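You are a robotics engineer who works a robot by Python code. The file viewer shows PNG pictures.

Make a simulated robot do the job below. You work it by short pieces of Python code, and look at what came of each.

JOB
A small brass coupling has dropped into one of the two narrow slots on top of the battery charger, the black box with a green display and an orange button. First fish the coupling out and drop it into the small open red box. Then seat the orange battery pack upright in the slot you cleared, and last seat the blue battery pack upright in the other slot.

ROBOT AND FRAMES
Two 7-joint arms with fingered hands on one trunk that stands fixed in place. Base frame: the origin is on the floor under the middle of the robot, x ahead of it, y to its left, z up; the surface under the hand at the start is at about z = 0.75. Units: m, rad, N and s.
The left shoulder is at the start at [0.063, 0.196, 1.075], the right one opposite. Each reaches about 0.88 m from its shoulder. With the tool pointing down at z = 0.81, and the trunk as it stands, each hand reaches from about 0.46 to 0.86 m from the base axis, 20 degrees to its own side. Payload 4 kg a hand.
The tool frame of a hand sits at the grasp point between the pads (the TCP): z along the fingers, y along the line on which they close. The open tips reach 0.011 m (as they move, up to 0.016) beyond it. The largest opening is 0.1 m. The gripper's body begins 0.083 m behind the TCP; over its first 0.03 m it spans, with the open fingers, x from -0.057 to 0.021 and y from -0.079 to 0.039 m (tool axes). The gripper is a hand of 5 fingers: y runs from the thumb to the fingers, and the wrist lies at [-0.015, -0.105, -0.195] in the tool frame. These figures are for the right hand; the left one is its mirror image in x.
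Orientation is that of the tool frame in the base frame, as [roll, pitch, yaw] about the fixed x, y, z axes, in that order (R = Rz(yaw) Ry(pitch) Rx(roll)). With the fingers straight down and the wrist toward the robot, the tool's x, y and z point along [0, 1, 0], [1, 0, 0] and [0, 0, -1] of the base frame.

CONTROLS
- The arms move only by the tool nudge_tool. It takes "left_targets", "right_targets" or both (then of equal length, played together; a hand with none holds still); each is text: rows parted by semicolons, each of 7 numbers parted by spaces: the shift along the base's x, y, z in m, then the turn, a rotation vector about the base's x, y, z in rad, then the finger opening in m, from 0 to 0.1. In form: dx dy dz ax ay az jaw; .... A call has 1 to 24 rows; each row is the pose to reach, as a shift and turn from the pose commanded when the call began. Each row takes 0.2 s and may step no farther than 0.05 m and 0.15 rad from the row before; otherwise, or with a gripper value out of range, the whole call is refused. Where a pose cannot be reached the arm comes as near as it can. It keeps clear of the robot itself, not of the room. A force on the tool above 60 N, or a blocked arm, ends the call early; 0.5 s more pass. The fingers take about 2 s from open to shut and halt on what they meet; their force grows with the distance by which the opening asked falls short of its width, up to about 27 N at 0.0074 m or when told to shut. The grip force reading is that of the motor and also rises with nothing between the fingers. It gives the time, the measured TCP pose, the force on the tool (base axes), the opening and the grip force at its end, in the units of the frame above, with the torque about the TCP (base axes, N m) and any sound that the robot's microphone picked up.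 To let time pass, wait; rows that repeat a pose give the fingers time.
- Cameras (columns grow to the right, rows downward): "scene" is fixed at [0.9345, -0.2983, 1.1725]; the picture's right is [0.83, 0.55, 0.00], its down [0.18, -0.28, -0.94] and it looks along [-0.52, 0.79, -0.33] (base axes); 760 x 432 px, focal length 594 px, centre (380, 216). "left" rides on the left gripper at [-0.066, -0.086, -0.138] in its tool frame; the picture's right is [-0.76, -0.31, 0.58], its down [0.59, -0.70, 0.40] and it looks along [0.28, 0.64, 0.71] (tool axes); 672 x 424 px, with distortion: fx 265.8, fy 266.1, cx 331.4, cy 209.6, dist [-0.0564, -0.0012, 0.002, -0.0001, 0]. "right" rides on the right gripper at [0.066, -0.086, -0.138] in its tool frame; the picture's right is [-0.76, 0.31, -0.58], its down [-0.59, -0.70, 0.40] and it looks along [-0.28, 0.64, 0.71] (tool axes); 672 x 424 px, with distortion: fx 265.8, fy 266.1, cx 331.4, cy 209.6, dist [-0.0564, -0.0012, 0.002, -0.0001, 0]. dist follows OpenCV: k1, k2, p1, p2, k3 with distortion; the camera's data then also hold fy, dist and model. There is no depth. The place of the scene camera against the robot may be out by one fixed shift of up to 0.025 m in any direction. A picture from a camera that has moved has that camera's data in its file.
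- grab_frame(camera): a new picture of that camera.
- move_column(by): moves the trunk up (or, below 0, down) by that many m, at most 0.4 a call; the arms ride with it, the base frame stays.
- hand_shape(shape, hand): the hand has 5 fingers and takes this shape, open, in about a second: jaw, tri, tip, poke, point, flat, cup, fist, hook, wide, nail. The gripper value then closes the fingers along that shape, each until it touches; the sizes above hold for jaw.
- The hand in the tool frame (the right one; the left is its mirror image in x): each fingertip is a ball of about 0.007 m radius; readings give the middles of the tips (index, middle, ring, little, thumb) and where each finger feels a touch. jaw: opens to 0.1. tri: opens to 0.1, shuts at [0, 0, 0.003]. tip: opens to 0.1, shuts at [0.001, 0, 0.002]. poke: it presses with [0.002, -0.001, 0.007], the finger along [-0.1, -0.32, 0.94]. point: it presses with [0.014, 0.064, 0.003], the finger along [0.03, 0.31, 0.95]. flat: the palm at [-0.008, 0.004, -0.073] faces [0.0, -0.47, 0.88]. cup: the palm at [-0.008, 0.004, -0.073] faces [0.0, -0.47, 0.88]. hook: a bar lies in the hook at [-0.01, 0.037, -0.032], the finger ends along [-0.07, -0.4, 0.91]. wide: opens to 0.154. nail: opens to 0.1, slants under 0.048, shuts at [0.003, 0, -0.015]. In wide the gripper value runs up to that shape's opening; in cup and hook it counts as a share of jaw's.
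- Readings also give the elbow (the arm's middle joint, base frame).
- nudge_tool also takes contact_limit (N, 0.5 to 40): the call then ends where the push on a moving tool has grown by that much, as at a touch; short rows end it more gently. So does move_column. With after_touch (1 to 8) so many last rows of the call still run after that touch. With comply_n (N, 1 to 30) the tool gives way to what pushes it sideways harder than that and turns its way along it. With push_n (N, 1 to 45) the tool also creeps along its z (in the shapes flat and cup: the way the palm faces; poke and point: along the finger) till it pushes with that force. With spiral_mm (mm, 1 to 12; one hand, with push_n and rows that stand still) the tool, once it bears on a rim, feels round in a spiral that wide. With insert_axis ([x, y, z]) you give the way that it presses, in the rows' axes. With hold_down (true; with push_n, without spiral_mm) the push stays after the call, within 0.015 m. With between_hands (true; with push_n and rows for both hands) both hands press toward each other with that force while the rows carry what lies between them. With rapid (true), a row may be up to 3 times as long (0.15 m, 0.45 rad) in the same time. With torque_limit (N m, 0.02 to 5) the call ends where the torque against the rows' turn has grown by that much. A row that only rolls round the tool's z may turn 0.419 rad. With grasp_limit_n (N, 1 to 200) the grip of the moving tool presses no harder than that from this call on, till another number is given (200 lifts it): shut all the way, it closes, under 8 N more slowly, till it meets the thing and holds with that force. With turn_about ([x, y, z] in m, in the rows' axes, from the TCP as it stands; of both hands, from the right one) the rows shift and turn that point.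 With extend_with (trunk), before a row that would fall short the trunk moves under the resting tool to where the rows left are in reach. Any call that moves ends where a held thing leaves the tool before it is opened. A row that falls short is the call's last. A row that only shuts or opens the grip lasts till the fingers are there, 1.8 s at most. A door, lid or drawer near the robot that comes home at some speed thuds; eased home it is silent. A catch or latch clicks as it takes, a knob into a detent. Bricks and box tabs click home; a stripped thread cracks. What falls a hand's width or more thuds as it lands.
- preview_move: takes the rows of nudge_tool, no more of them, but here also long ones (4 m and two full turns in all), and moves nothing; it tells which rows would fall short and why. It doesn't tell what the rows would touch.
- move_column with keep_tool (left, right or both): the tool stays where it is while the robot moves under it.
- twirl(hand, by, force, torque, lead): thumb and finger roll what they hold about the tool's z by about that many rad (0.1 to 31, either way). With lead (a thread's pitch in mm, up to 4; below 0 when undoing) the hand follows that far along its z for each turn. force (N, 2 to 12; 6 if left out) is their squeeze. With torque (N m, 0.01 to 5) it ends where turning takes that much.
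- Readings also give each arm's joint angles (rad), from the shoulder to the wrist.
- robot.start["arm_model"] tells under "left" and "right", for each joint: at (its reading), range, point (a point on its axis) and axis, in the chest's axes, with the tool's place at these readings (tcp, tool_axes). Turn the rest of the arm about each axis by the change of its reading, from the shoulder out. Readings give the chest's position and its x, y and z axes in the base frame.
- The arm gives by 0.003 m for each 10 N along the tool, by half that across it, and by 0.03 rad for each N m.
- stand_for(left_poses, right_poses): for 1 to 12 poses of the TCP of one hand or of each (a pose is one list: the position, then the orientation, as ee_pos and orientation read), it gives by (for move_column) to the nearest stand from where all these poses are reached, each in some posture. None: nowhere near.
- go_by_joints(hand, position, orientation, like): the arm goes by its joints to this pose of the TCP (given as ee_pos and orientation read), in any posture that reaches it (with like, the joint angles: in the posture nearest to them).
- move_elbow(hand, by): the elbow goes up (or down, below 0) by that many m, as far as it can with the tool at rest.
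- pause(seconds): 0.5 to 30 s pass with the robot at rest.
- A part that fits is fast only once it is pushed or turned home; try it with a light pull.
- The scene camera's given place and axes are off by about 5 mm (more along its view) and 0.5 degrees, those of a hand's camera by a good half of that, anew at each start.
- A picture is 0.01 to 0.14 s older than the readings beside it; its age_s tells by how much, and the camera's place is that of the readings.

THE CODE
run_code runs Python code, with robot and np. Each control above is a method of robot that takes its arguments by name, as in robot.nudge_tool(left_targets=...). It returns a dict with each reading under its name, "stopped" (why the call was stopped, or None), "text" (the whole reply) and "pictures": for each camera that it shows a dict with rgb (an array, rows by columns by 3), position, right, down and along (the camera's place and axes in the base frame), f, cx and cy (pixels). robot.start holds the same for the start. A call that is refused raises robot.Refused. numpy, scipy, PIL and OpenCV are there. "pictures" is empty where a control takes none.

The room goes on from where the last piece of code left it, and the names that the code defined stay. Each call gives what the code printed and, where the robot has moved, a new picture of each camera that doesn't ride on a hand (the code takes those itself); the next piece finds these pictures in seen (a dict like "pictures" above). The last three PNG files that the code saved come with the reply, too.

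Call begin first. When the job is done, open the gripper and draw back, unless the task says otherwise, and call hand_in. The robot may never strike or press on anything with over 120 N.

Request:
begin()

```text
The code runs in /workdir/runs/start0.
time_s: 0.0
left_ee_pos: [0.3258, 0.4407, 0.9864]
left_orientation: [3.14, 0.0, 1.57]
left_ft_force: [-0.2, 0.0, 0.5]
left_moment: [0.02, 0.0, 0.01]
left_width: 0.0998
left_finger_force: 0.1
left_shape: jaw
left_fingertips: [[-0.0056, 0.0555, 0.0005], [0.0114, 0.0566, 0.0044], [0.028, 0.0579, -0.0001], [0.0437, 0.0531, -0.0217], [-0.0004, -0.0581, 0.0029]]
left_joint angles: [-0.251, 1.068, 1.189, 2.316, 1.449, -1.805, 0.276]
left_elbow: [0.0184, 0.5116, 0.9425]
right_ee_pos: [0.6249, -0.0006, 1.0605]
right_orientation: [-3.14, 0.0, 1.572]
right_ft_force: [0.5, 0.2, -0.1]
right_moment: [0.02, -0.03, 0.0]
right_width: 0.0999
right_finger_force: 0.1
right_shape: jaw
right_fingertips: [[0.0061, 0.0548, 0.0004], [-0.011, 0.0571, 0.0039], [-0.0277, 0.0571, -0.0005], [-0.0427, 0.0527, -0.0217], [-0.0002, -0.0581, 0.0028]]
right_joint angles: [1.513, 0.089, -0.682, 1.508, 0.546, -2.009, 0.756]
right_elbow: [0.4042, -0.2094, 1.0325]
trunk travel left (down, up): [-0.275, 0.472]
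chest position: [0.043, -0.0001, 1.0774]
chest axes: [[0.9898, -0.0002, -0.1428], [0.0002, 1.0, -0.0002], [0.1428, 0.0001, 0.9898]]
at 0 s; pictures: scene
```

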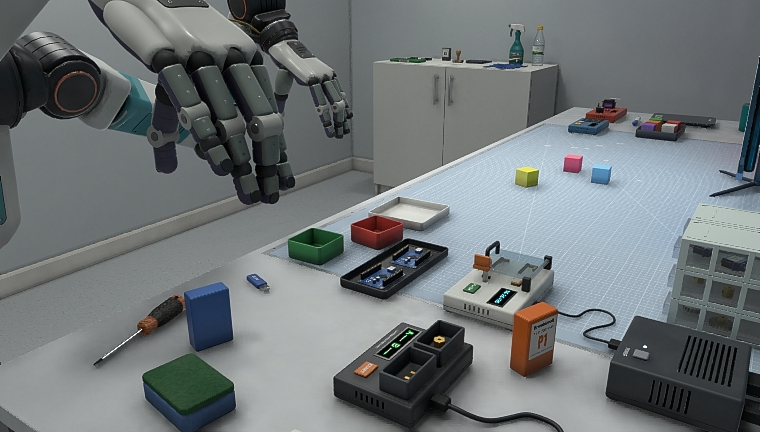

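```python
from PIL import Image
import cv2, json
def save(img,name,scale=1,crop=None):
    im=Image.fromarray(np.asarray(img).astype(np.uint8))
    if crop: im=im.crop(crop)
    if scale!=1: im=im.resize((int(im.width*scale),int(im.height*scale)),Image.LANCZOS)
    im.save(name)
print(robot.start.keys())
s=robot.start['pictures']['scene']
print({k:v for k,v in s.items() if k!='rgb'})
r=robot.grab_frame(camera='right')
print(r.keys()); print(r['text'])
pr=r['pictures']['right']
print({k:v for k,v in pr.items() if k!='rgb'})
save(pr['rgb'],'right.png',2)
save(s['rgb'],'sc.png',4,(300,230,620,432))
l=robot.grab_frame(camera='left')
save(l['pictures']['left']['rgb'],'left.png',2)
print(robot.start['arm_model'])
```

```text
dict_keys(['stopped', 'text', 'time_s', 'left_ee_pos', 'left_orientation', 'left_ft_force', 'left_moment', 'left_width', 'left_finger_force', 'left_shape', 'left_fingertips', 'left_joint angles', 'left_elbow', 'right_ee_pos', 'right_orientation', 'right_ft_force', 'right_moment', 'right_width', 'right_finger_force', 'right_shape', 'right_fingertips', 'right_joint angles', 'right_elbow', 'trunk travel left (down, up)', 'chest position', 'chest axes', 'pictures', 'arm_model'])
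{'position': array([ 0.9345, -0.2983,  1.1725]), 'right': array([0.8346, 0.5509, 0.    ]), 'down': array([ 0.1826, -0.2767, -0.9434]), 'along': array([-0.5197,  0.7874, -0.3315]), 'f': 593.5, 'cx': 380.0, 'cy': 216.0, 'age_s': 0.024}
dict_keys(['stopped', 'text', 'taken', 'pictures'])
taken
{'position': array([0.5378, 0.0673, 1.1987]), 'right': array([ 0.3071, -0.7572,  0.5765]), 'down': array([-0.7043, -0.5882, -0.3974]), 'along': array([ 0.64 , -0.284, -0.714]), 'f': 265.8, 'cx': 331.4, 'cy': 209.6, 'fy': 266.1, 'dist': array([-0.0564, -0.0012,  0.002 , -0.0001,  0.    ]), 'model': 'radial', 'age_s': 0.033}
{'left': {'at': [-0.25063, 1.06832, 1.18857, 2.31518, 1.44915, -1.80467, 0.27594], 'range': [[-1.15192, 2.96706], [-0.40143, 2.56563], [-2.56563, 2.56563], [0.03491, 2.51327], [-2.86234, 2.86234], [-2.00713, 2.00713], [-3.00197, 3.00197]], 'point': [[0.0195, 0.125, 0.0003], [0.0195, 0.196, 0.0003], [0.0073, 0.2863, -0.0477], [-0.0043, 0.5104, -0.1386], [0.0548, 0.5123, -0.0508], [0.1614, 0.4552, 0.1274], [0.2004, 0.4552, 0.0887]], 'axis': [[0.0, -1.0, -0.0002], [0.9688, 0.0001, -0.2477], [0.1193, -0.8765, 0.4664], [0.8179, -0.1795, -0.5466], [-0.4948, 0.2653, -0.8275], [-0.1922, -0.9621, -0.1936], [-0.7097, 0.0, 0.7045]], 'slides': [False, False, False, False, False, False, False], 'tcp': [0.2933, 0.4402, -0.0505], 'tool_axes': [[0.0003, 1.0, 0.0002], [0.9897, -0.0003, 0.1429], [0.1429, 0.0002, -0.9897]]}, 'right': {'at': [1.51372, 0.08988, -0.68207, 1.50796, 0.54611, -2.00957, 0.75573], 'range': [[-1.15192, 2.96706], [-0.40143, 2.56563], [-2.56563, 2.56563], [0.03491, 2.51327], [-2.86234, 2.86234], [-2.00713, 2.00713], [-3.00197, 3.00197]], 'point': [[0.0195, -0.1254, 0.0002], [0.0195, -0.1964, 0.0002], [0.1219, -0.2056, -0.0056], [0.3639, -0.2081, 0.0044], [0.4104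, -0.149, 0.0789], [0.4454, -0.0153, 0.2441], [0.4844, -0.0153, 0.2053]], 'axis': [[0.0, -1.0, -0.0002], [-0.0566, 0.0002, -0.9984], [0.9944, -0.0897, -0.0564], [-0.0339, -0.7732, 0.6332], [0.1627, 0.6209, 0.7668], [0.4832, -0.7278, 0.4867], [0.7097, 0.0, -0.7045]], 'slides': [False, False, False, False, False, False, False], 'tcp': [0.5774, -0.0003, 0.0662], 'tool_axes': [[0.0, 1.0, 0.0], [0.9898, 0.0, 0.1428], [0.1428, 0.0, -0.9898]]}}
at 0 s; pictures: right.png, sc.png, left.png
```

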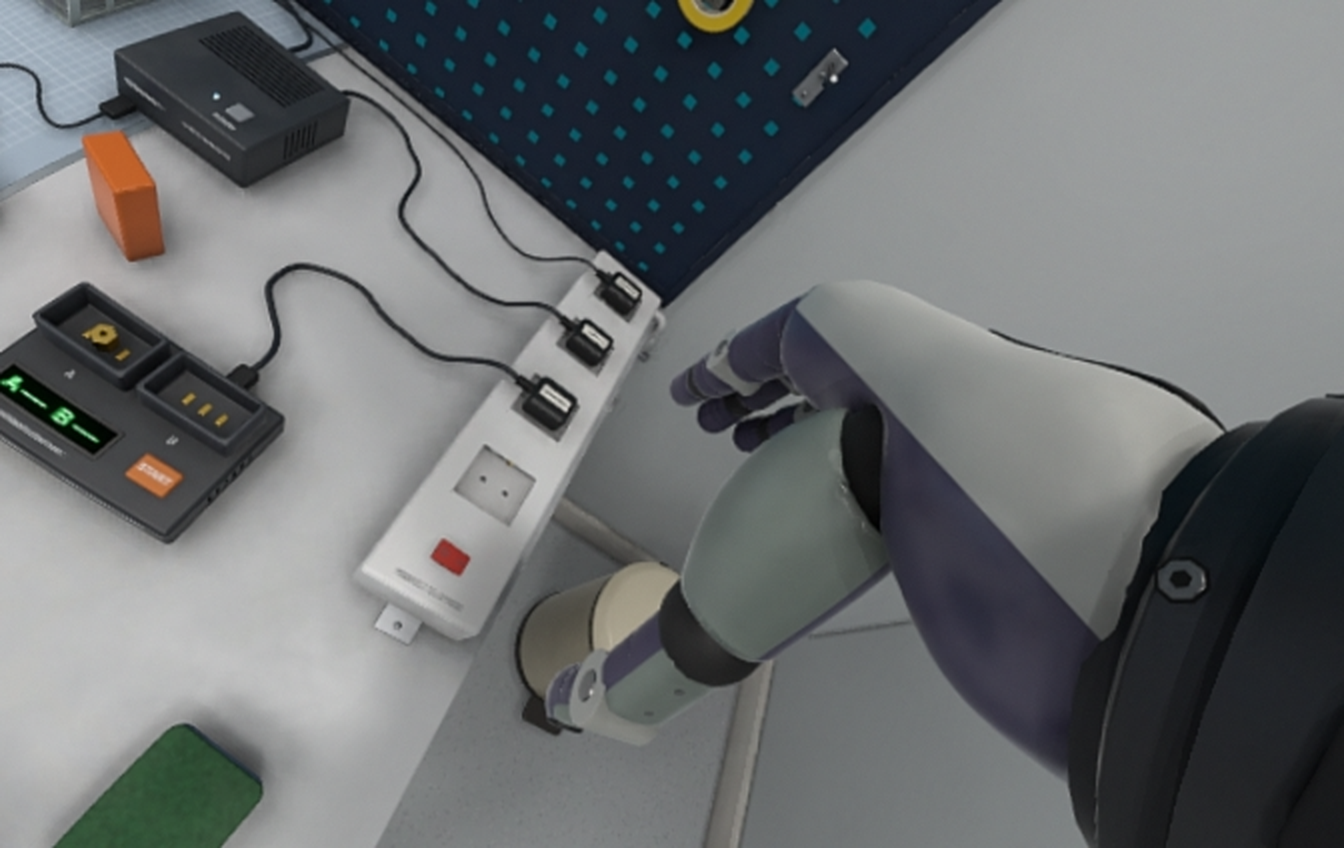

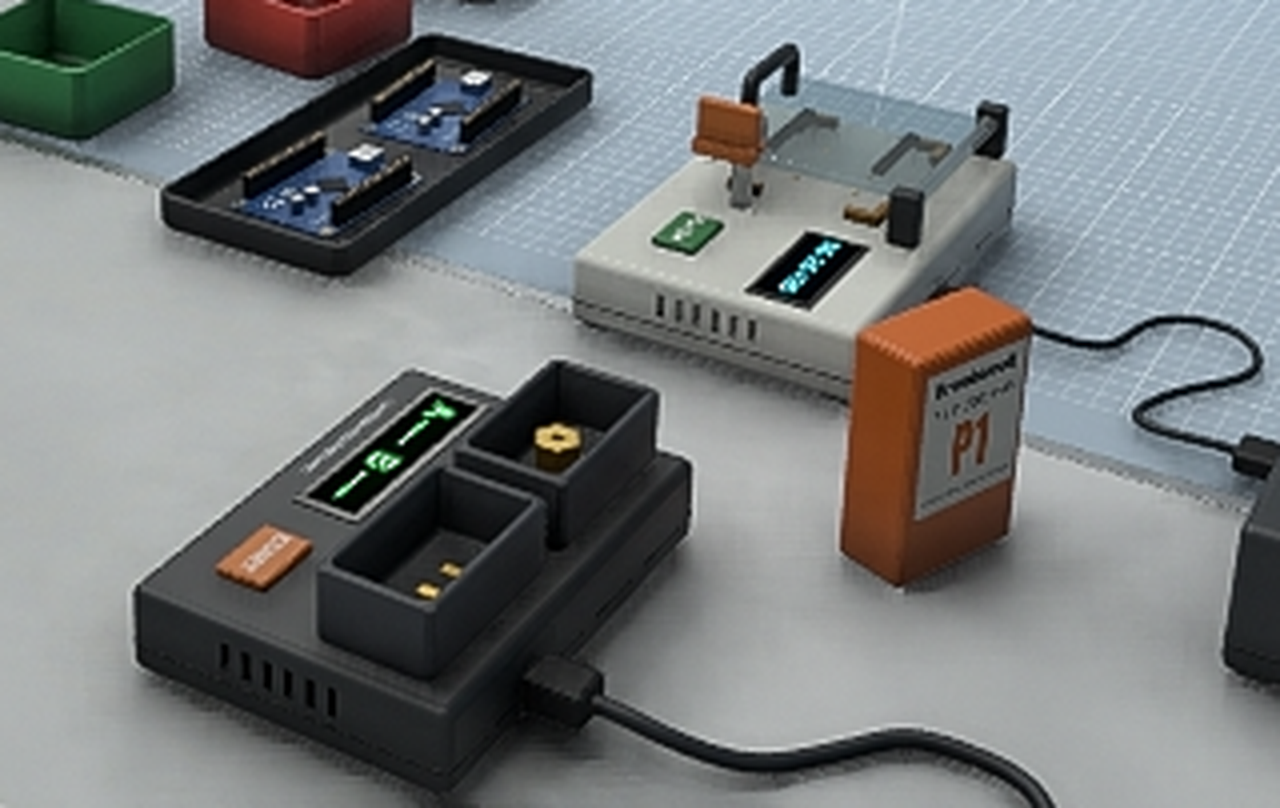

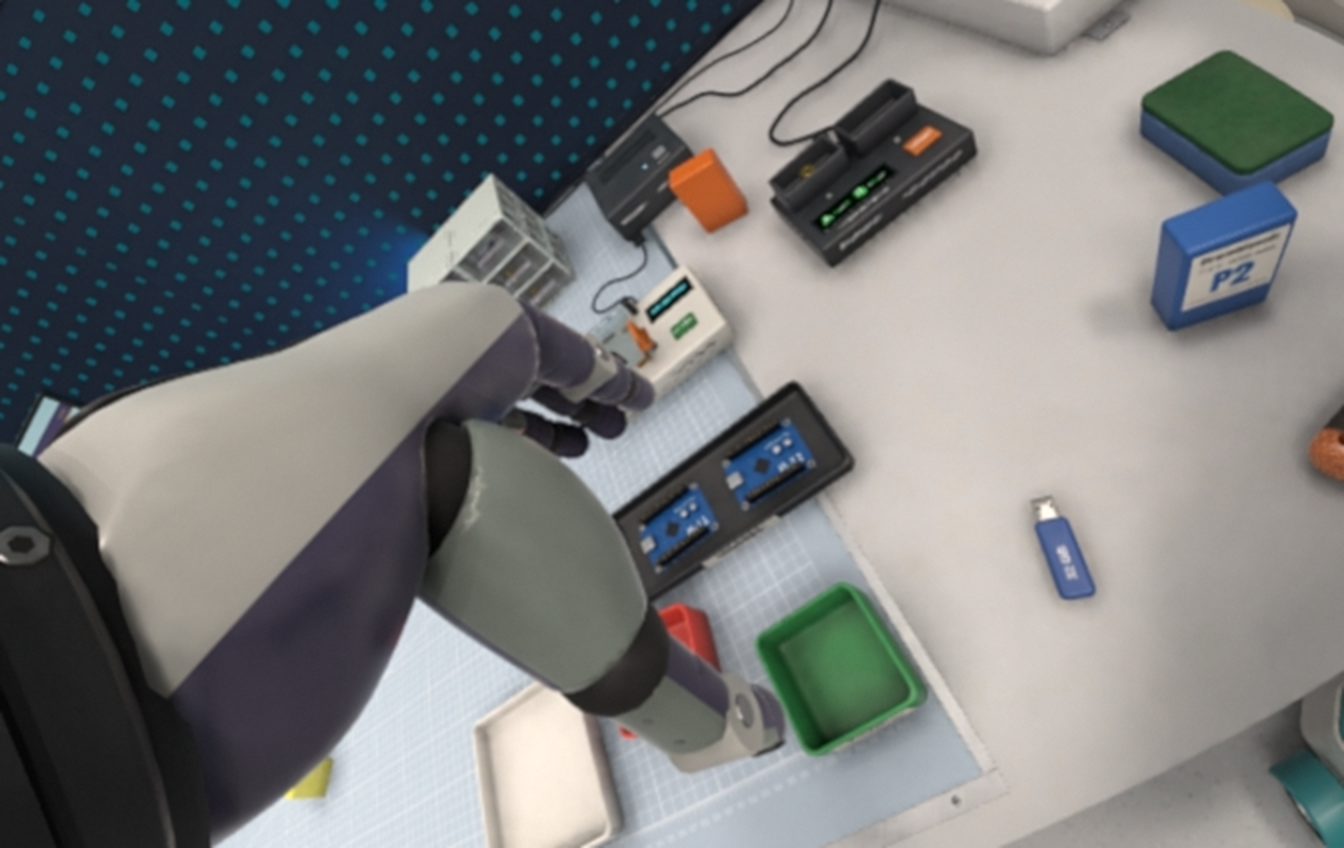

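```python
from scipy.spatial.transform import Rotation as Rot
pl=l['pictures']['left']
def ray(p,u,v):
    if 'dist' in p:
        K=np.array([[p['f'],0,p['cx']],[0,p['fy'],p['cy']],[0,0,1]])
        x,y=cv2.undistortPointsIter(np.array([[[u,v]]],float),K,np.array(p['dist']),None,None,(3,100,1e-9))[0,0]
    else:
        x=(u-p['cx'])/p['f']; y=(v-p['cy'])/p['f']
    d=x*np.array(p['right'])+y*np.array(p['down'])+np.array(p['along'])
    return np.array(p['position']),d/np.linalg.norm(d)
def proj(p,X):
    X=np.atleast_2d(X)-p['position']
    x=X@p['right']/(X@p['along']); y=X@p['down']/(X@p['along'])
    if 'dist' in p:
        k1,k2,p1,p2,k3=p['dist']; r2=x*x+y*y; c=1+k1*r2+k2*r2*r2+k3*r2**3
        x,y=x*c+2*p1*x*y+p2*(r2+2*x*x), y*c+p1*(r2+2*y*y)+2*p2*x*y
        return np.stack([p['f']*x+p['cx'],p['fy']*y+p['cy']],1)
    return np.stack([p['f']*x+p['cx'],p['f']*y+p['cy']],1)
def onz(p,u,v,z):
    o,d=ray(p,u,v); return o+d*(z-o[2])/d[2]
def tri(obs):
    A=np.zeros((3,3));b=np.zeros(3);rs=[]
    for p,u,v in obs:
        o,d=ray(p,u,v); M=np.eye(3)-np.outer(d,d);A+=M;b+=M@o;rs.append((o,M))
    X=np.linalg.solve(A,b)
    return X.round(4),[round(float(np.linalg.norm(M@(X-o))),4) for o,M in rs]
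np.set_printoptions(precision=4,suppress=True,linewidth=160)
s0,pr0,pl0=s,pr,pl
print('coupling',tri([(s,439.3,339.3),(pr,50.5,167),(pl,404,86)]))
print('start btn',tri([(s,366,369.3),(pr,77,237),(pl,461.5,70)]))
print('orange top',tri([(s,536,311),(pr,57.5,81),(pl,347,85)]))
print('blue top',tri([(s,207,290),(pl,613,104)]))
print('usb',tri([(s,257,281),(pl,533,279)]))
print('green box',onz(s,316,238,0.78),onz(pl,420,335,0.78))
print('red box',onz(s,377,224,0.78))
save(pr['rgb'],'a.png',6,(0,130,160,280))
save(s['rgb'],'b.png',4,(130,180,460,432))
```

```text
coupling (array([0.6569, 0.2727, 0.7992]), [0.0125, 0.0078, 0.0052])
start btn (array([0.6085, 0.1906, 0.785 ]), [0.0143, 0.0094, 0.005])
orange top (array([0.7444, 0.3491, 0.8284]), [0.0092, 0.0068, 0.0037])
blue top (array([0.3781, 0.1582, 0.8297]), [0.0089, 0.0089])
usb (array([0.2944, 0.3244, 0.7554]), [0.0079, 0.0079])
green box [0.2887 0.4704 0.78  ] [0.3021 0.4715 0.78  ]
red box [0.3399 0.5921 0.78  ]
at 0 s; pictures: a.png, b.png
```

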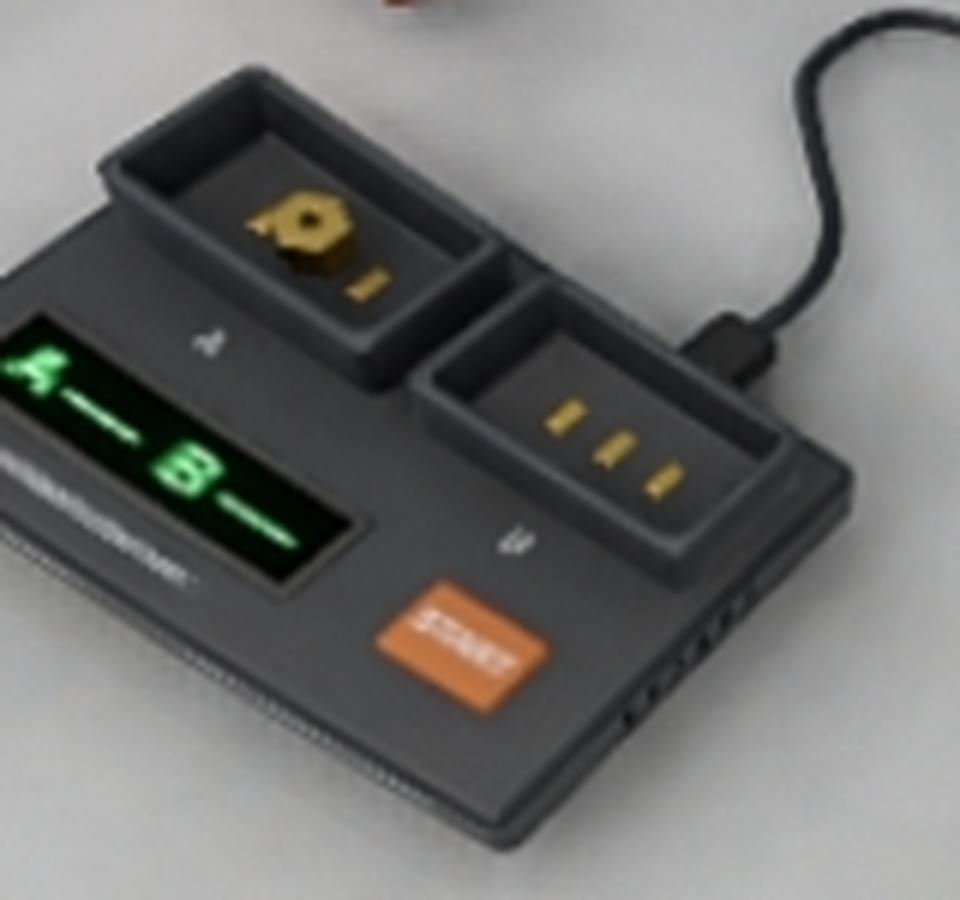

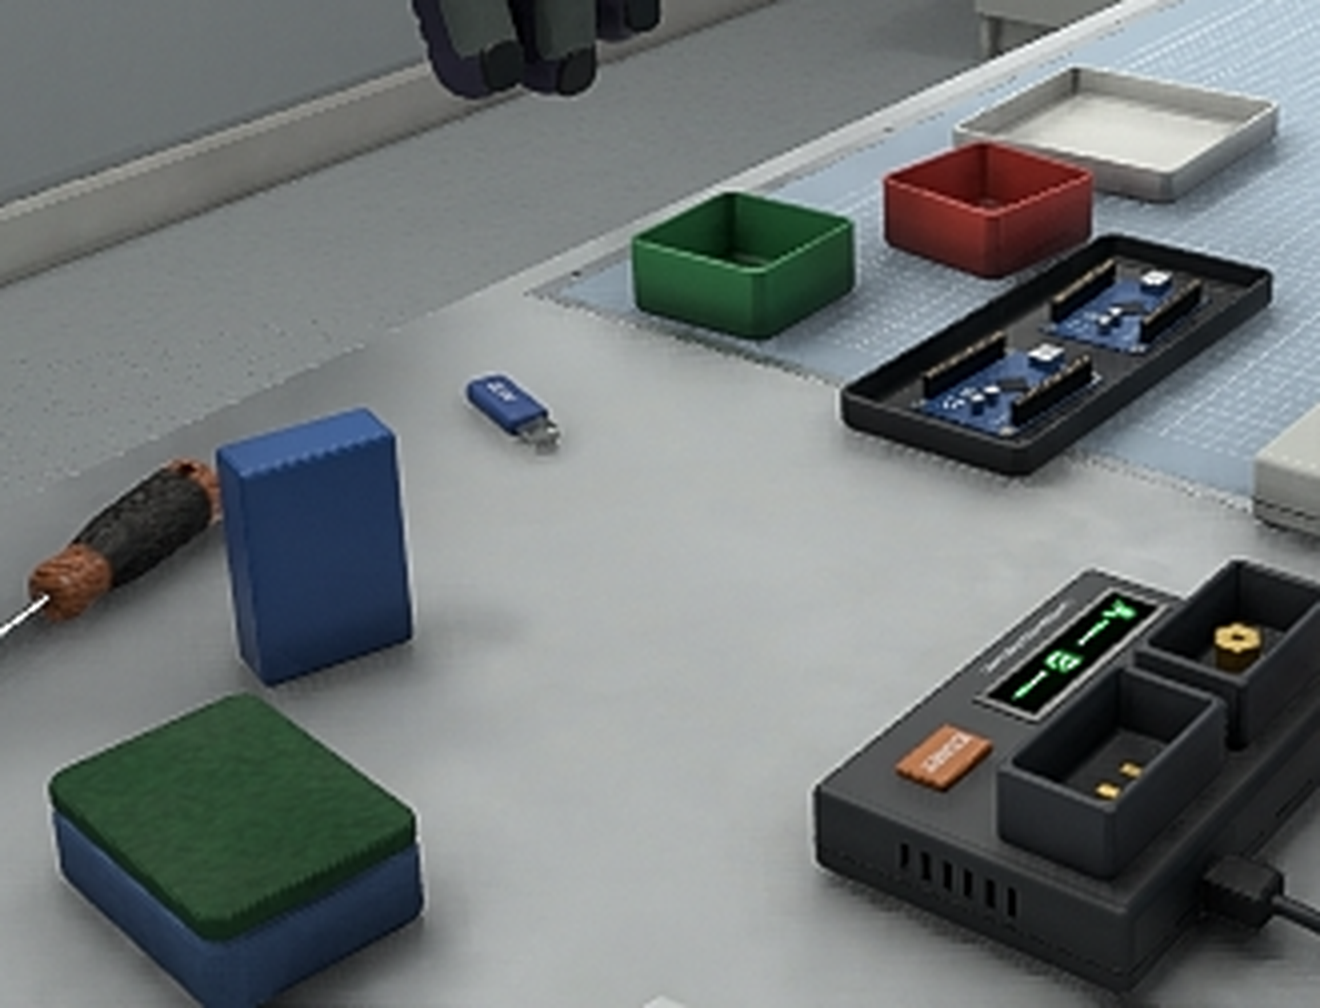

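```python
print('pegboard base',onz(pr0,331,152,0.75),onz(pr0,155,8,0.75))
for nm,(u,v) in dict(A1=(250,68),A2=(100,168),A3=(365,352),A4=(507,240),B1=(552,278),B2=(410,380),B3=(682,552),B4=(800,432)).items():
    print(nm,onz(pr0,u/6,130+v/6,0.805))
last={'r':robot.start}
def upd(r):
    if 'left_ee_pos' in r: last['r']=r
    return r
def pose(h):
    r=last['r']; return np.array(r[h+'_ee_pos']),Rot.from_euler('xyz',r[h+'_orientation']).as_matrix()
R0=np.array([[0,1,0],[1,0,0],[0,0,-1.]])
def Rz(deg): return Rot.from_euler('z',deg,degrees=True).as_matrix()
def Rax(ax,deg): return Rot.from_rotvec(np.radians(deg)*np.array(ax,float)/np.linalg.norm(ax)).as_matrix()
W={'left':0.1,'right':0.1}
def fmt(rows): return '; '.join(' '.join('%.5f'%x for x in r) for r in rows)
def brief(r,h):
    print(h,'t',r['time_s'],'pos',r[h+'_ee_pos'],'ori',r[h+'_orientation'],'F',r[h+'_ft_force'],'M',r[h+'_moment'],'w',r[h+'_width'],'gf',r[h+'_finger_force'],'stop:',r['stopped'])
def mkrows(h,p,R,w,step=0.04,astep=0.12):
    p0,Rc=pose(h)
    d=np.array(p)-p0 if p is not None else np.zeros(3)
    rv=Rot.from_matrix(R@Rc.T).as_rotvec() if R is not None else np.zeros(3)
    n=int(max(1,np.ceil(np.linalg.norm(d)/step),np.ceil(np.linalg.norm(rv)/astep)))
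    return [list(d*(i+1)/n)+list(rv*(i+1)/n)+[w] for i in range(n)]
def goto(h,p=None,R=None,w=None,step=0.04,astep=0.12,quiet=False,**kw):
    if w is None: w=W[h]
    W[h]=w
    while True:
        rows=mkrows(h,p,R,w,step,astep)
        r=upd(robot.nudge_tool(**{h+'_targets':fmt(rows[:24])},**kw))
        if len(rows)<=24 or r['stopped']: break
    if not quiet: brief(r,h)
    return r
def rel(h,rows,**kw):
    W[h]=rows[-1][6]
    r=upd(robot.nudge_tool(**{h+'_targets':fmt(rows)},**kw)); brief(r,h); return r
def prev(h,p,R):
    rows=mkrows(h,p,R,W[h],0.1,0.3)
    r=robot.preview_move(**{h+'_targets':fmt(rows)}); print(r['text'])
pics={}
def snap(cam,name=None):
    p=robot.grab_frame(camera=cam)['pictures'][cam]
    p=dict(p); p['cam']=cam
    if cam!='scene': p['tcp'],p['R']=pose(cam)
    if name: pics[name]=p
    return p
for nm,p,c in (('s0',s0,'scene'),('r0',pr0,'right'),('l0',pl0,'left')):
    p=dict(p);p['cam']=c
    if c!='scene': p['tcp'],p['R']=pose(c)
    pics[nm]=p
prev('left',[0.62,0.36,0.93],R0)
prev('left',[0.655,0.27,0.80],Rz(-90)@R0)
prev('left',[0.655,0.27,0.80],R0)
prev('right',[0.655,0.27,0.80],Rz(90)@R0)
prev('left',[0.35,0.59,0.82],Rz(-90)@R0)
```

```text
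pegboard base [ 1.1036 -0.0434  0.75  ] [1.0965 0.4811 0.75  ]
A1 [0.6822 0.3081 0.805 ]
A2 [0.6479 0.3078 0.805 ]
A3 [0.6476 0.2463 0.805 ]
A4 [0.6832 0.2471 0.805 ]
B1 [0.6818 0.2351 0.805 ]
B2 [0.6479 0.2364 0.805 ]
B3 [0.6484 0.1751 0.805 ]
B4 [0.6837 0.1766 0.805 ]
every row is in reach
left fingertips at the last pose, as now bent (base frame): [[0.675, 0.354, 0.93], [0.677, 0.371, 0.926], [0.678, 0.388, 0.93], [0.673, 0.403, 0.951], [0.562, 0.36, 0.927]]
every row is in reach
left fingertips at the last pose, as now bent (base frame): [[0.65, 0.215, 0.8], [0.667, 0.213, 0.796], [0.684, 0.212, 0.8], [0.699, 0.217, 0.821], [0.655, 0.328, 0.797]]
every row is in reach
left fingertips at the last pose, as now bent (base frame): [[0.71, 0.264, 0.8], [0.712, 0.281, 0.796], [0.713, 0.298, 0.8], [0.708, 0.313, 0.821], [0.597, 0.27, 0.797]]
right hand would fall short: row 6 (row 6: joint 2 at its end (1 is at the shoulder); short by 0.053 m and 0.209 rad; the last pose is in reach with the trunk moved by -0.25 m; with extend_with the robot looks for a place from which the rows are in reach)
right fingertips at the last pose, as now bent (base frame): [[0.648, 0.325, 0.801], [0.665, 0.327, 0.797], [0.682, 0.327, 0.801], [0.697, 0.323, 0.822], [0.654, 0.212, 0.797]]
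every row is in reach
left fingertips at the last pose, as now bent (base frame): [[0.345, 0.535, 0.82], [0.362, 0.533, 0.816], [0.379, 0.532, 0.82], [0.394, 0.537, 0.841], [0.35, 0.648, 0.817]]
at 0 s; pictures: scene
```

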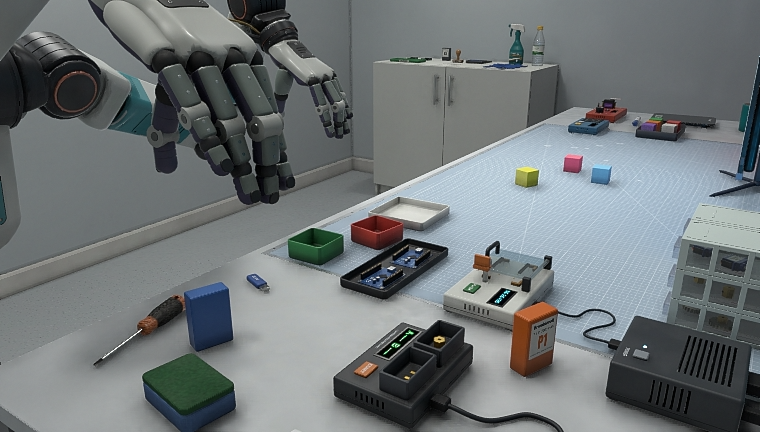

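```python
goto('right',[0.64,0.08,0.92],R0)
p=snap('right','r1'); save(p['rgb'],'a.png',2)
goto('right',[0.60,0.10,0.89],Rz(25)@R0)
p=snap('right','r2'); save(p['rgb'],'b.png',2)
```

```text
right t 1.5 pos [0.6378, 0.0811, 0.9219] ori [-3.139, 0.002, 1.572] F [-1.0, -0.4, 0.4] M [0.0, -0.02, -0.04] w 0.0999 gf 0.0 stop: None
right t 2.8 pos [0.6022, 0.0982, 0.8882] ori [3.134, -0.001, 2.007] F [0.5, 0.2, -1.2] M [0.01, 0.01, 0.04] w 0.0999 gf 0.1 stop: None
at 3 s; pictures: scene, a.png, b.png
```

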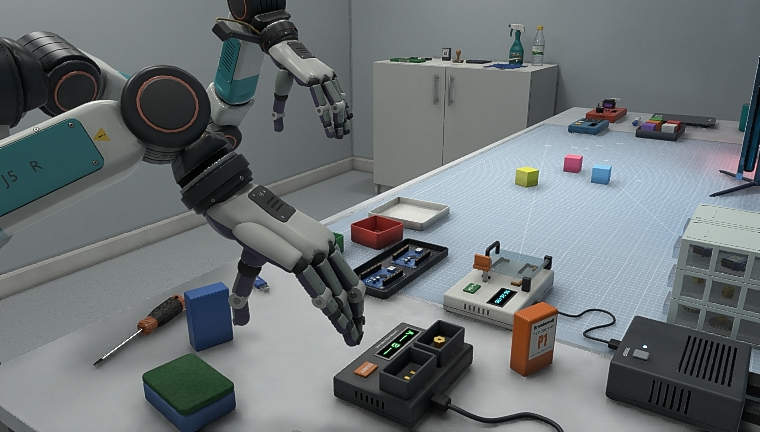

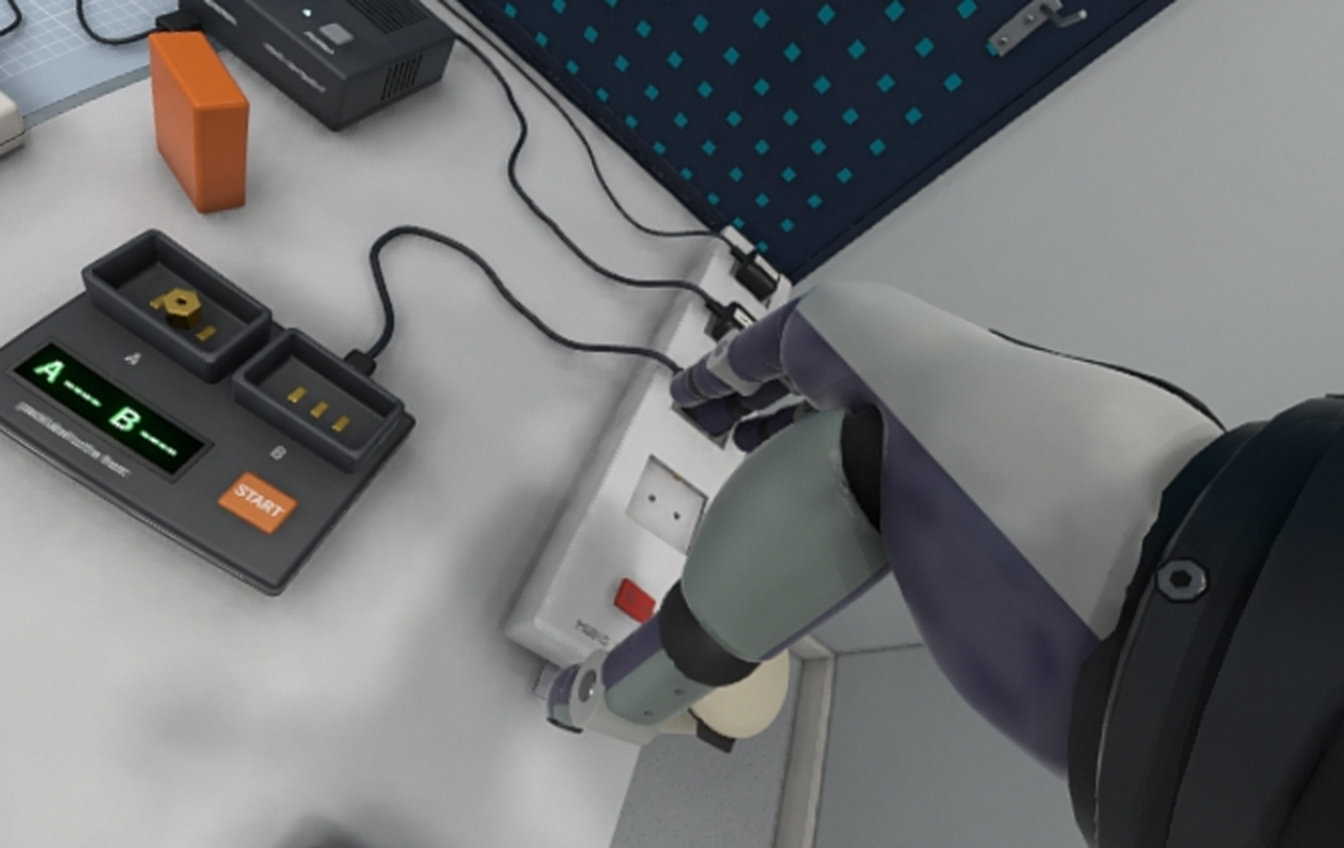

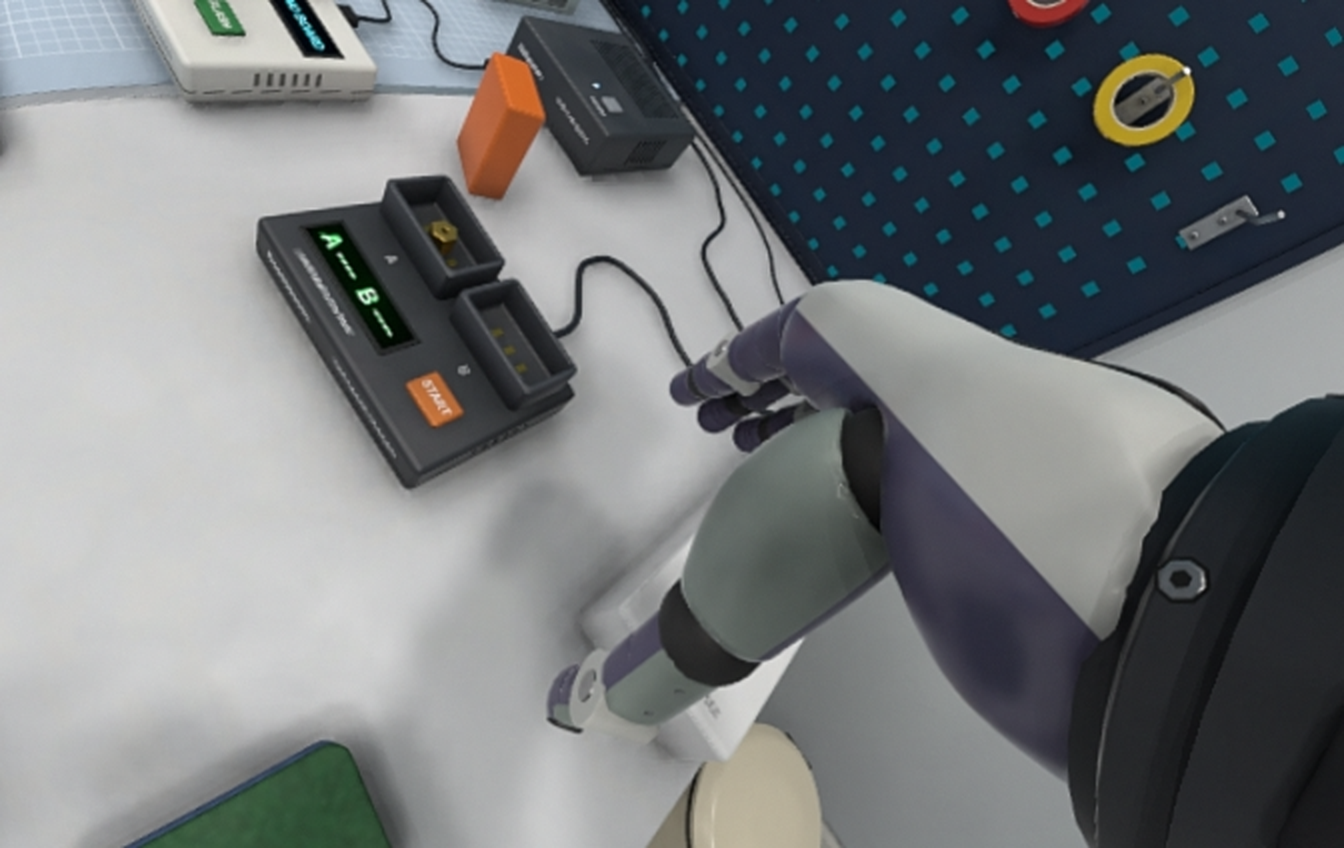

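```python
goto('right',[0.69,0.20,0.88],Rz(15)@R0)
p=snap('right','r3'); save(p['rgb'],'a.png',2)
goto('right',[0.62,0.05,0.98],R0)
goto('right',[0.50,-0.25,1.0],R0)
goto('left',[0.45,0.36,0.97],R0)
p=snap('left','l1'); save(p['rgb'],'b.png',2)
goto('left',[0.66,0.34,0.91],R0)
p=snap('left','l2'); save(p['rgb'],'c.png',2)
```

```text
right t 4.1 pos [0.6869, 0.1992, 0.8784] ori [-3.131, -0.001, 1.831] F [1.0, 0.4, 0.5] M [0.0, 0.01, -0.01] w 0.0999 gf 0.0 stop: None
right t 5.8 pos [0.622, 0.0526, 0.98] ori [3.133, -0.004, 1.573] F [-0.6, -0.4, -0.2] M [0.01, 0.0, -0.01] w 0.0999 gf 0.0 stop: None
right t 8.0 pos [0.5013, -0.2498, 1.0042] ori [3.14, 0.005, 1.566] F [0.1, 0.1, 0.0] M [-0.02, 0.02, 0.0] w 0.0999 gf 0.0 stop: None
left t 9.7 pos [0.4534, 0.3601, 0.9707] ori [3.14, 0.0, 1.57] F [-0.7, 0.0, -0.4] M [0.0, 0.0, 0.01] w 0.0998 gf 0.1 stop: None
left t 11.4 pos [0.6553, 0.3394, 0.911] ori [-3.137, 0.0, 1.571] F [-0.2, 1.3, 0.3] M [-0.02, -0.03, 0.01] w 0.0998 gf 0.0 stop: None
at 11 s; pictures: scene, a.png, b.png, c.png
```

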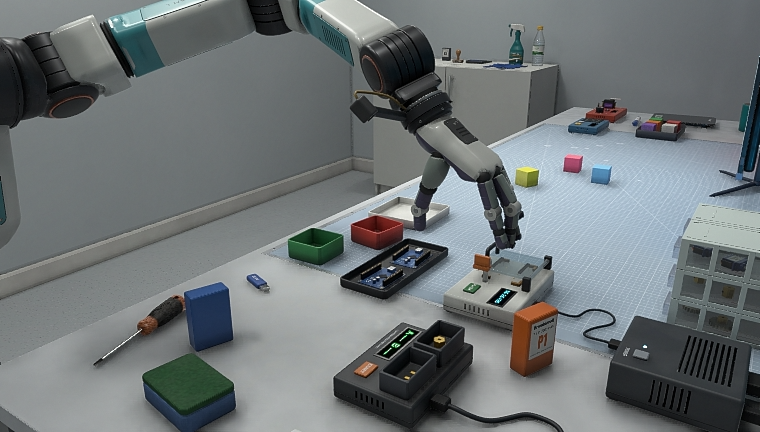

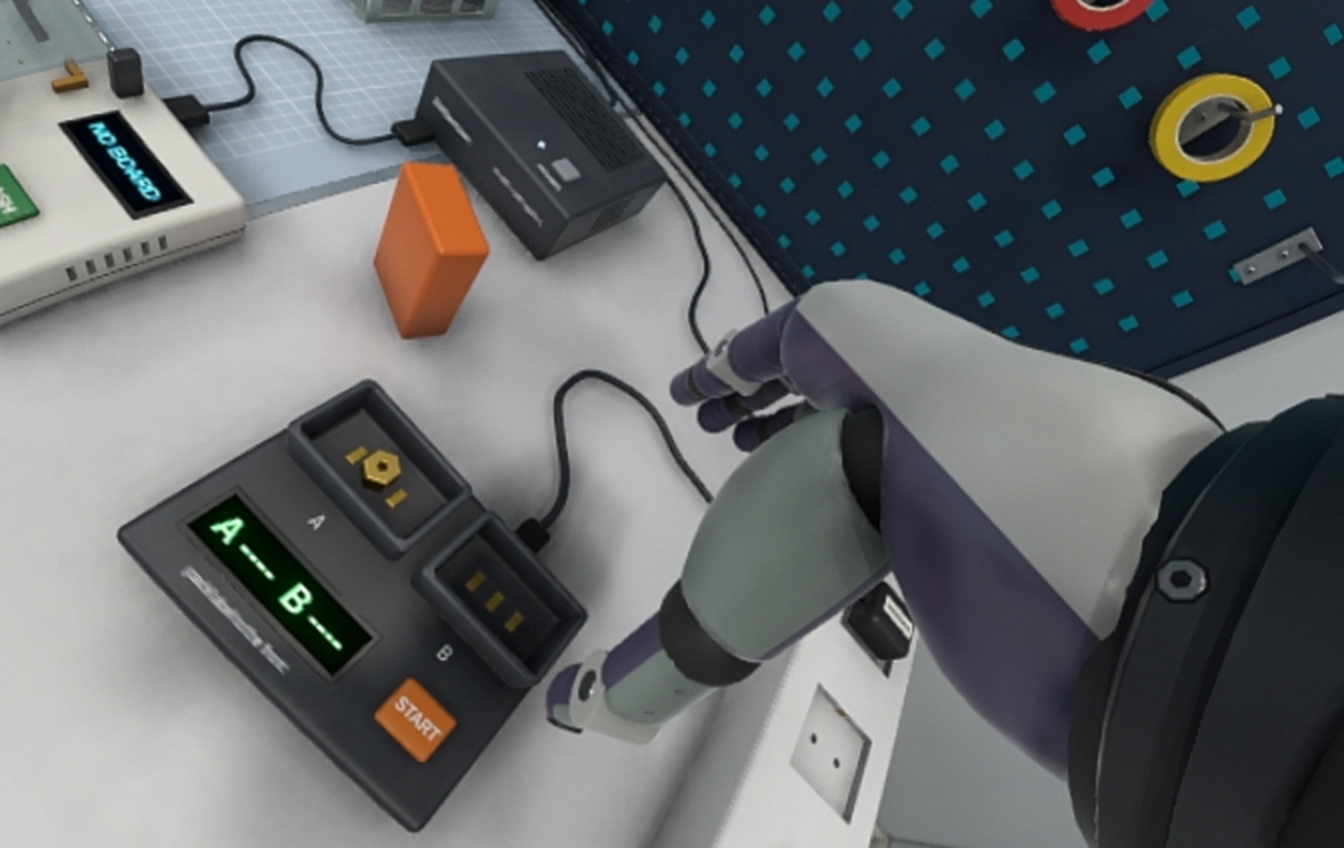

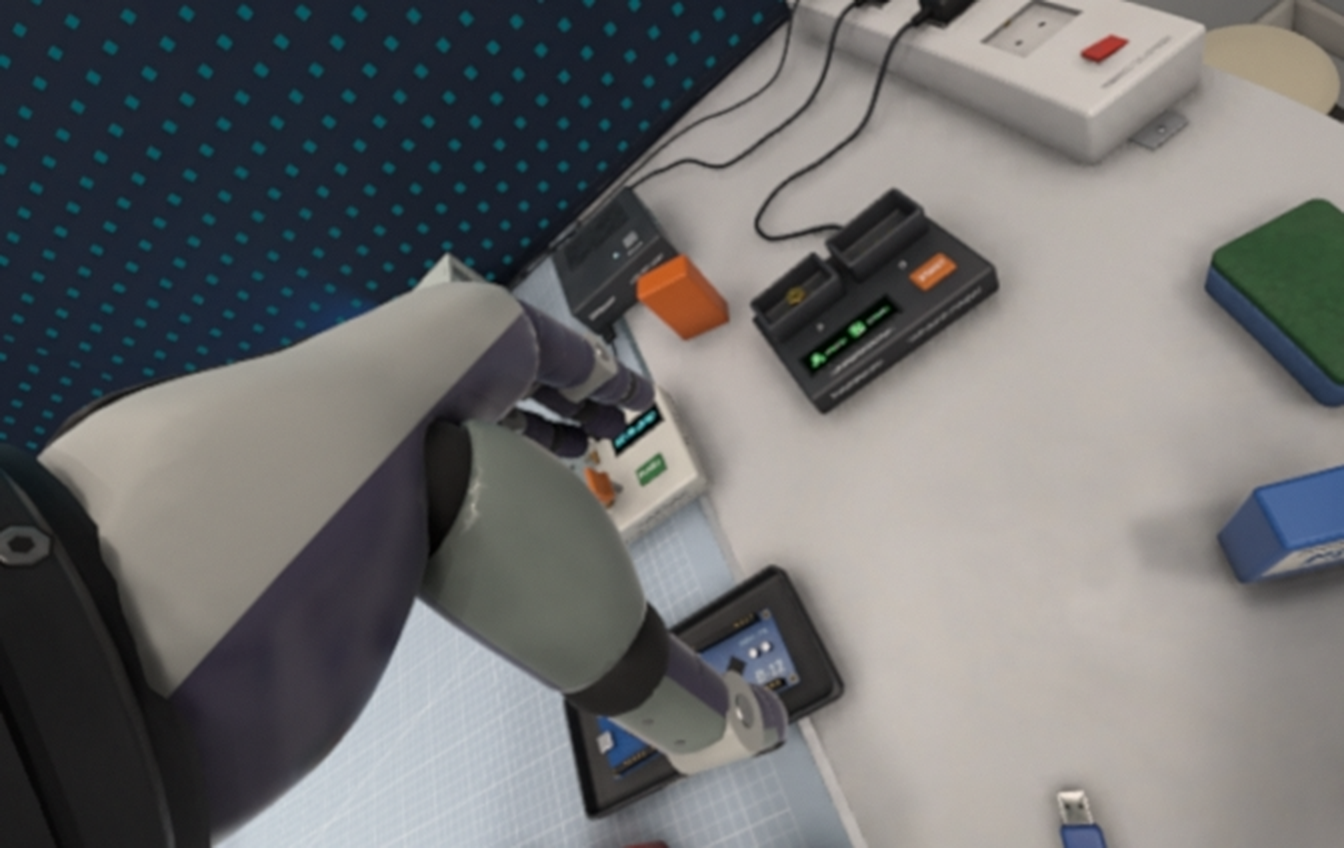

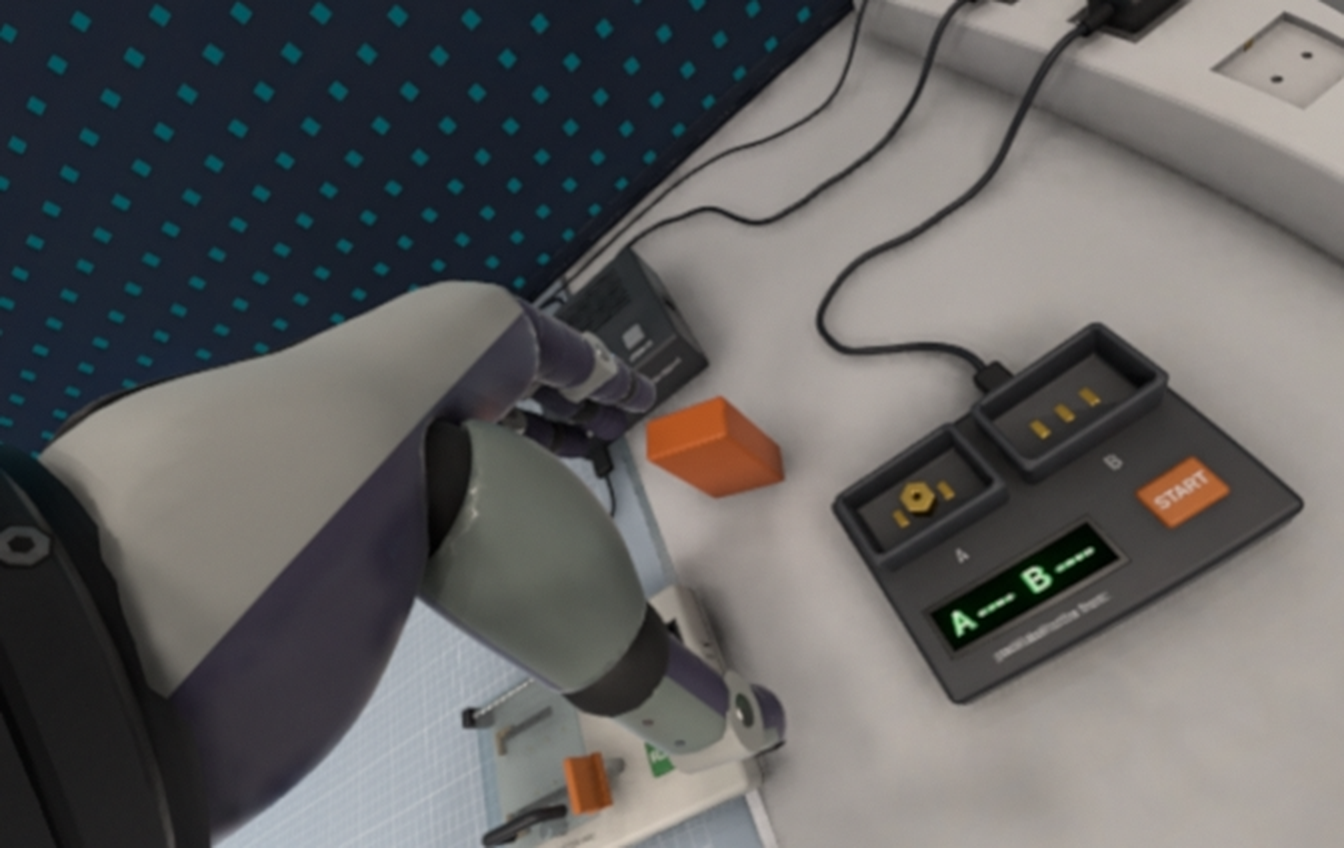

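```python
def settle(h=None,t=0.5):
    r=upd(robot.pause(seconds=t))
    if h: brief(r,h)
    return r
settle('left')
p=snap('left','l2')
goto('left',[0.72,0.33,0.90],Rz(-20)@R0); settle('left')
p=snap('left','l3'); save(p['rgb'],'a.png',2)
goto('left',[0.70,0.27,0.90],Rz(-55)@R0); settle('left')
p=snap('left','l4'); save(p['rgb'],'b.png',2)
goto('left',[0.66,0.27,0.88],Rz(-90)@R0); r=settle('left')
p=snap('left','l5'); save(p['rgb'],'c.png',2)
print(r['text'])
```

```text
left t 11.9 pos [0.6553, 0.3392, 0.9107] ori [3.141, 0.002, 1.571] F [-0.2, 0.0, 0.5] M [-0.02, 0.01, 0.02] w 0.0998 gf 0.0 stop: None
left t 12.9 pos [0.7208, 0.3292, 0.8986] ori [-3.135, 0.001, 1.223] F [0.3, -0.3, -0.5] M [0.01, -0.01, -0.01] w 0.0998 gf 0.0 stop: None
left t 13.4 pos [0.7208, 0.33, 0.8983] ori [-3.136, -0.002, 1.225] F [-0.3, 0.1, 1.3] M [-0.02, 0.0, 0.0] w 0.0998 gf 0.2 stop: None
left t 15.0 pos [0.7007, 0.2723, 0.9024] ori [3.138, -0.006, 0.608] F [-0.4, 0.1, 0.5] M [0.0, 0.01, 0.02] w 0.0998 gf 0.1 stop: None
left t 15.5 pos [0.7008, 0.2722, 0.9022] ori [3.14, -0.001, 0.609] F [0.2, -0.3, 0.7] M [-0.01, 0.01, -0.01] w 0.0998 gf 0.0 stop: None
left t 17.1 pos [0.6606, 0.2687, 0.8813] ori [3.134, -0.004, 0.052] F [-0.6, -0.4, 0.0] M [-0.01, 0.02, 0.03] w 0.0998 gf 0.0 stop: None
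left t 17.6 pos [0.6607, 0.2688, 0.8812] ori [3.134, -0.004, 0.054] F [-0.1, 0.2, -0.9] M [-0.02, 0.0, 0.02] w 0.0998 gf 0.1 stop: None
time_s: 17.6
left_ee_pos: [0.6607, 0.2688, 0.8812]
left_orientation: [3.134, -0.004, 0.054]
left_ft_force: [-0.1, 0.2, -0.9]
left_mean force: [-0.25, 0.38, -0.06]
left_moment: [-0.02, 0.0, 0.02]
left_width: 0.0998
left_finger_force: 0.1
left_shape: jaw
left_fingertips: [[-0.0056, 0.0555, 0.0005], [0.0114, 0.0566, 0.0044], [0.028, 0.0579, -0.0001], [0.0437, 0.0531, -0.0217], [-0.0004, -0.0581, 0.0029]]
left_joint angles: [-1.18, 2.555, 0.86, 0.778, 2.806, -1.325, -1.628]
left_elbow: [0.3538, 0.3621, 1.1323]
right_ee_pos: [0.5015, -0.2498, 1.0046]
right_orientation: [-3.141, 0.005, 1.563]
right_ft_force: [0.2, -0.5, 0.2]
right_mean force: [-0.01, -0.02, 0.5]
right_moment: [0.02, 0.05, -0.02]
right_width: 0.0999
right_finger_force: 0.1
right_shape: jaw
right_fingertips: [[0.0061, 0.0548, 0.0004], [-0.011, 0.0571, 0.0039], [-0.0277, 0.0571, -0.0005], [-0.0427, 0.0527, -0.0217], [-0.0002, -0.0581, 0.0028]]
right_joint angles: [1.77, 1.19, -1.232, 2.175, 1.272, -1.522, 0.958]
right_elbow: [0.2135, -0.5014, 1.0961]
trunk travel left (down, up): [-0.275, 0.472]
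chest position: [0.0418, -0.0006, 1.0795]
chest axes: [[0.99, 0.0, -0.1411], [0.0, 1.0, 0.0], [0.1411, 0.0, 0.99]]
at 18 s; pictures: scene, a.png, b.png, c.png
```

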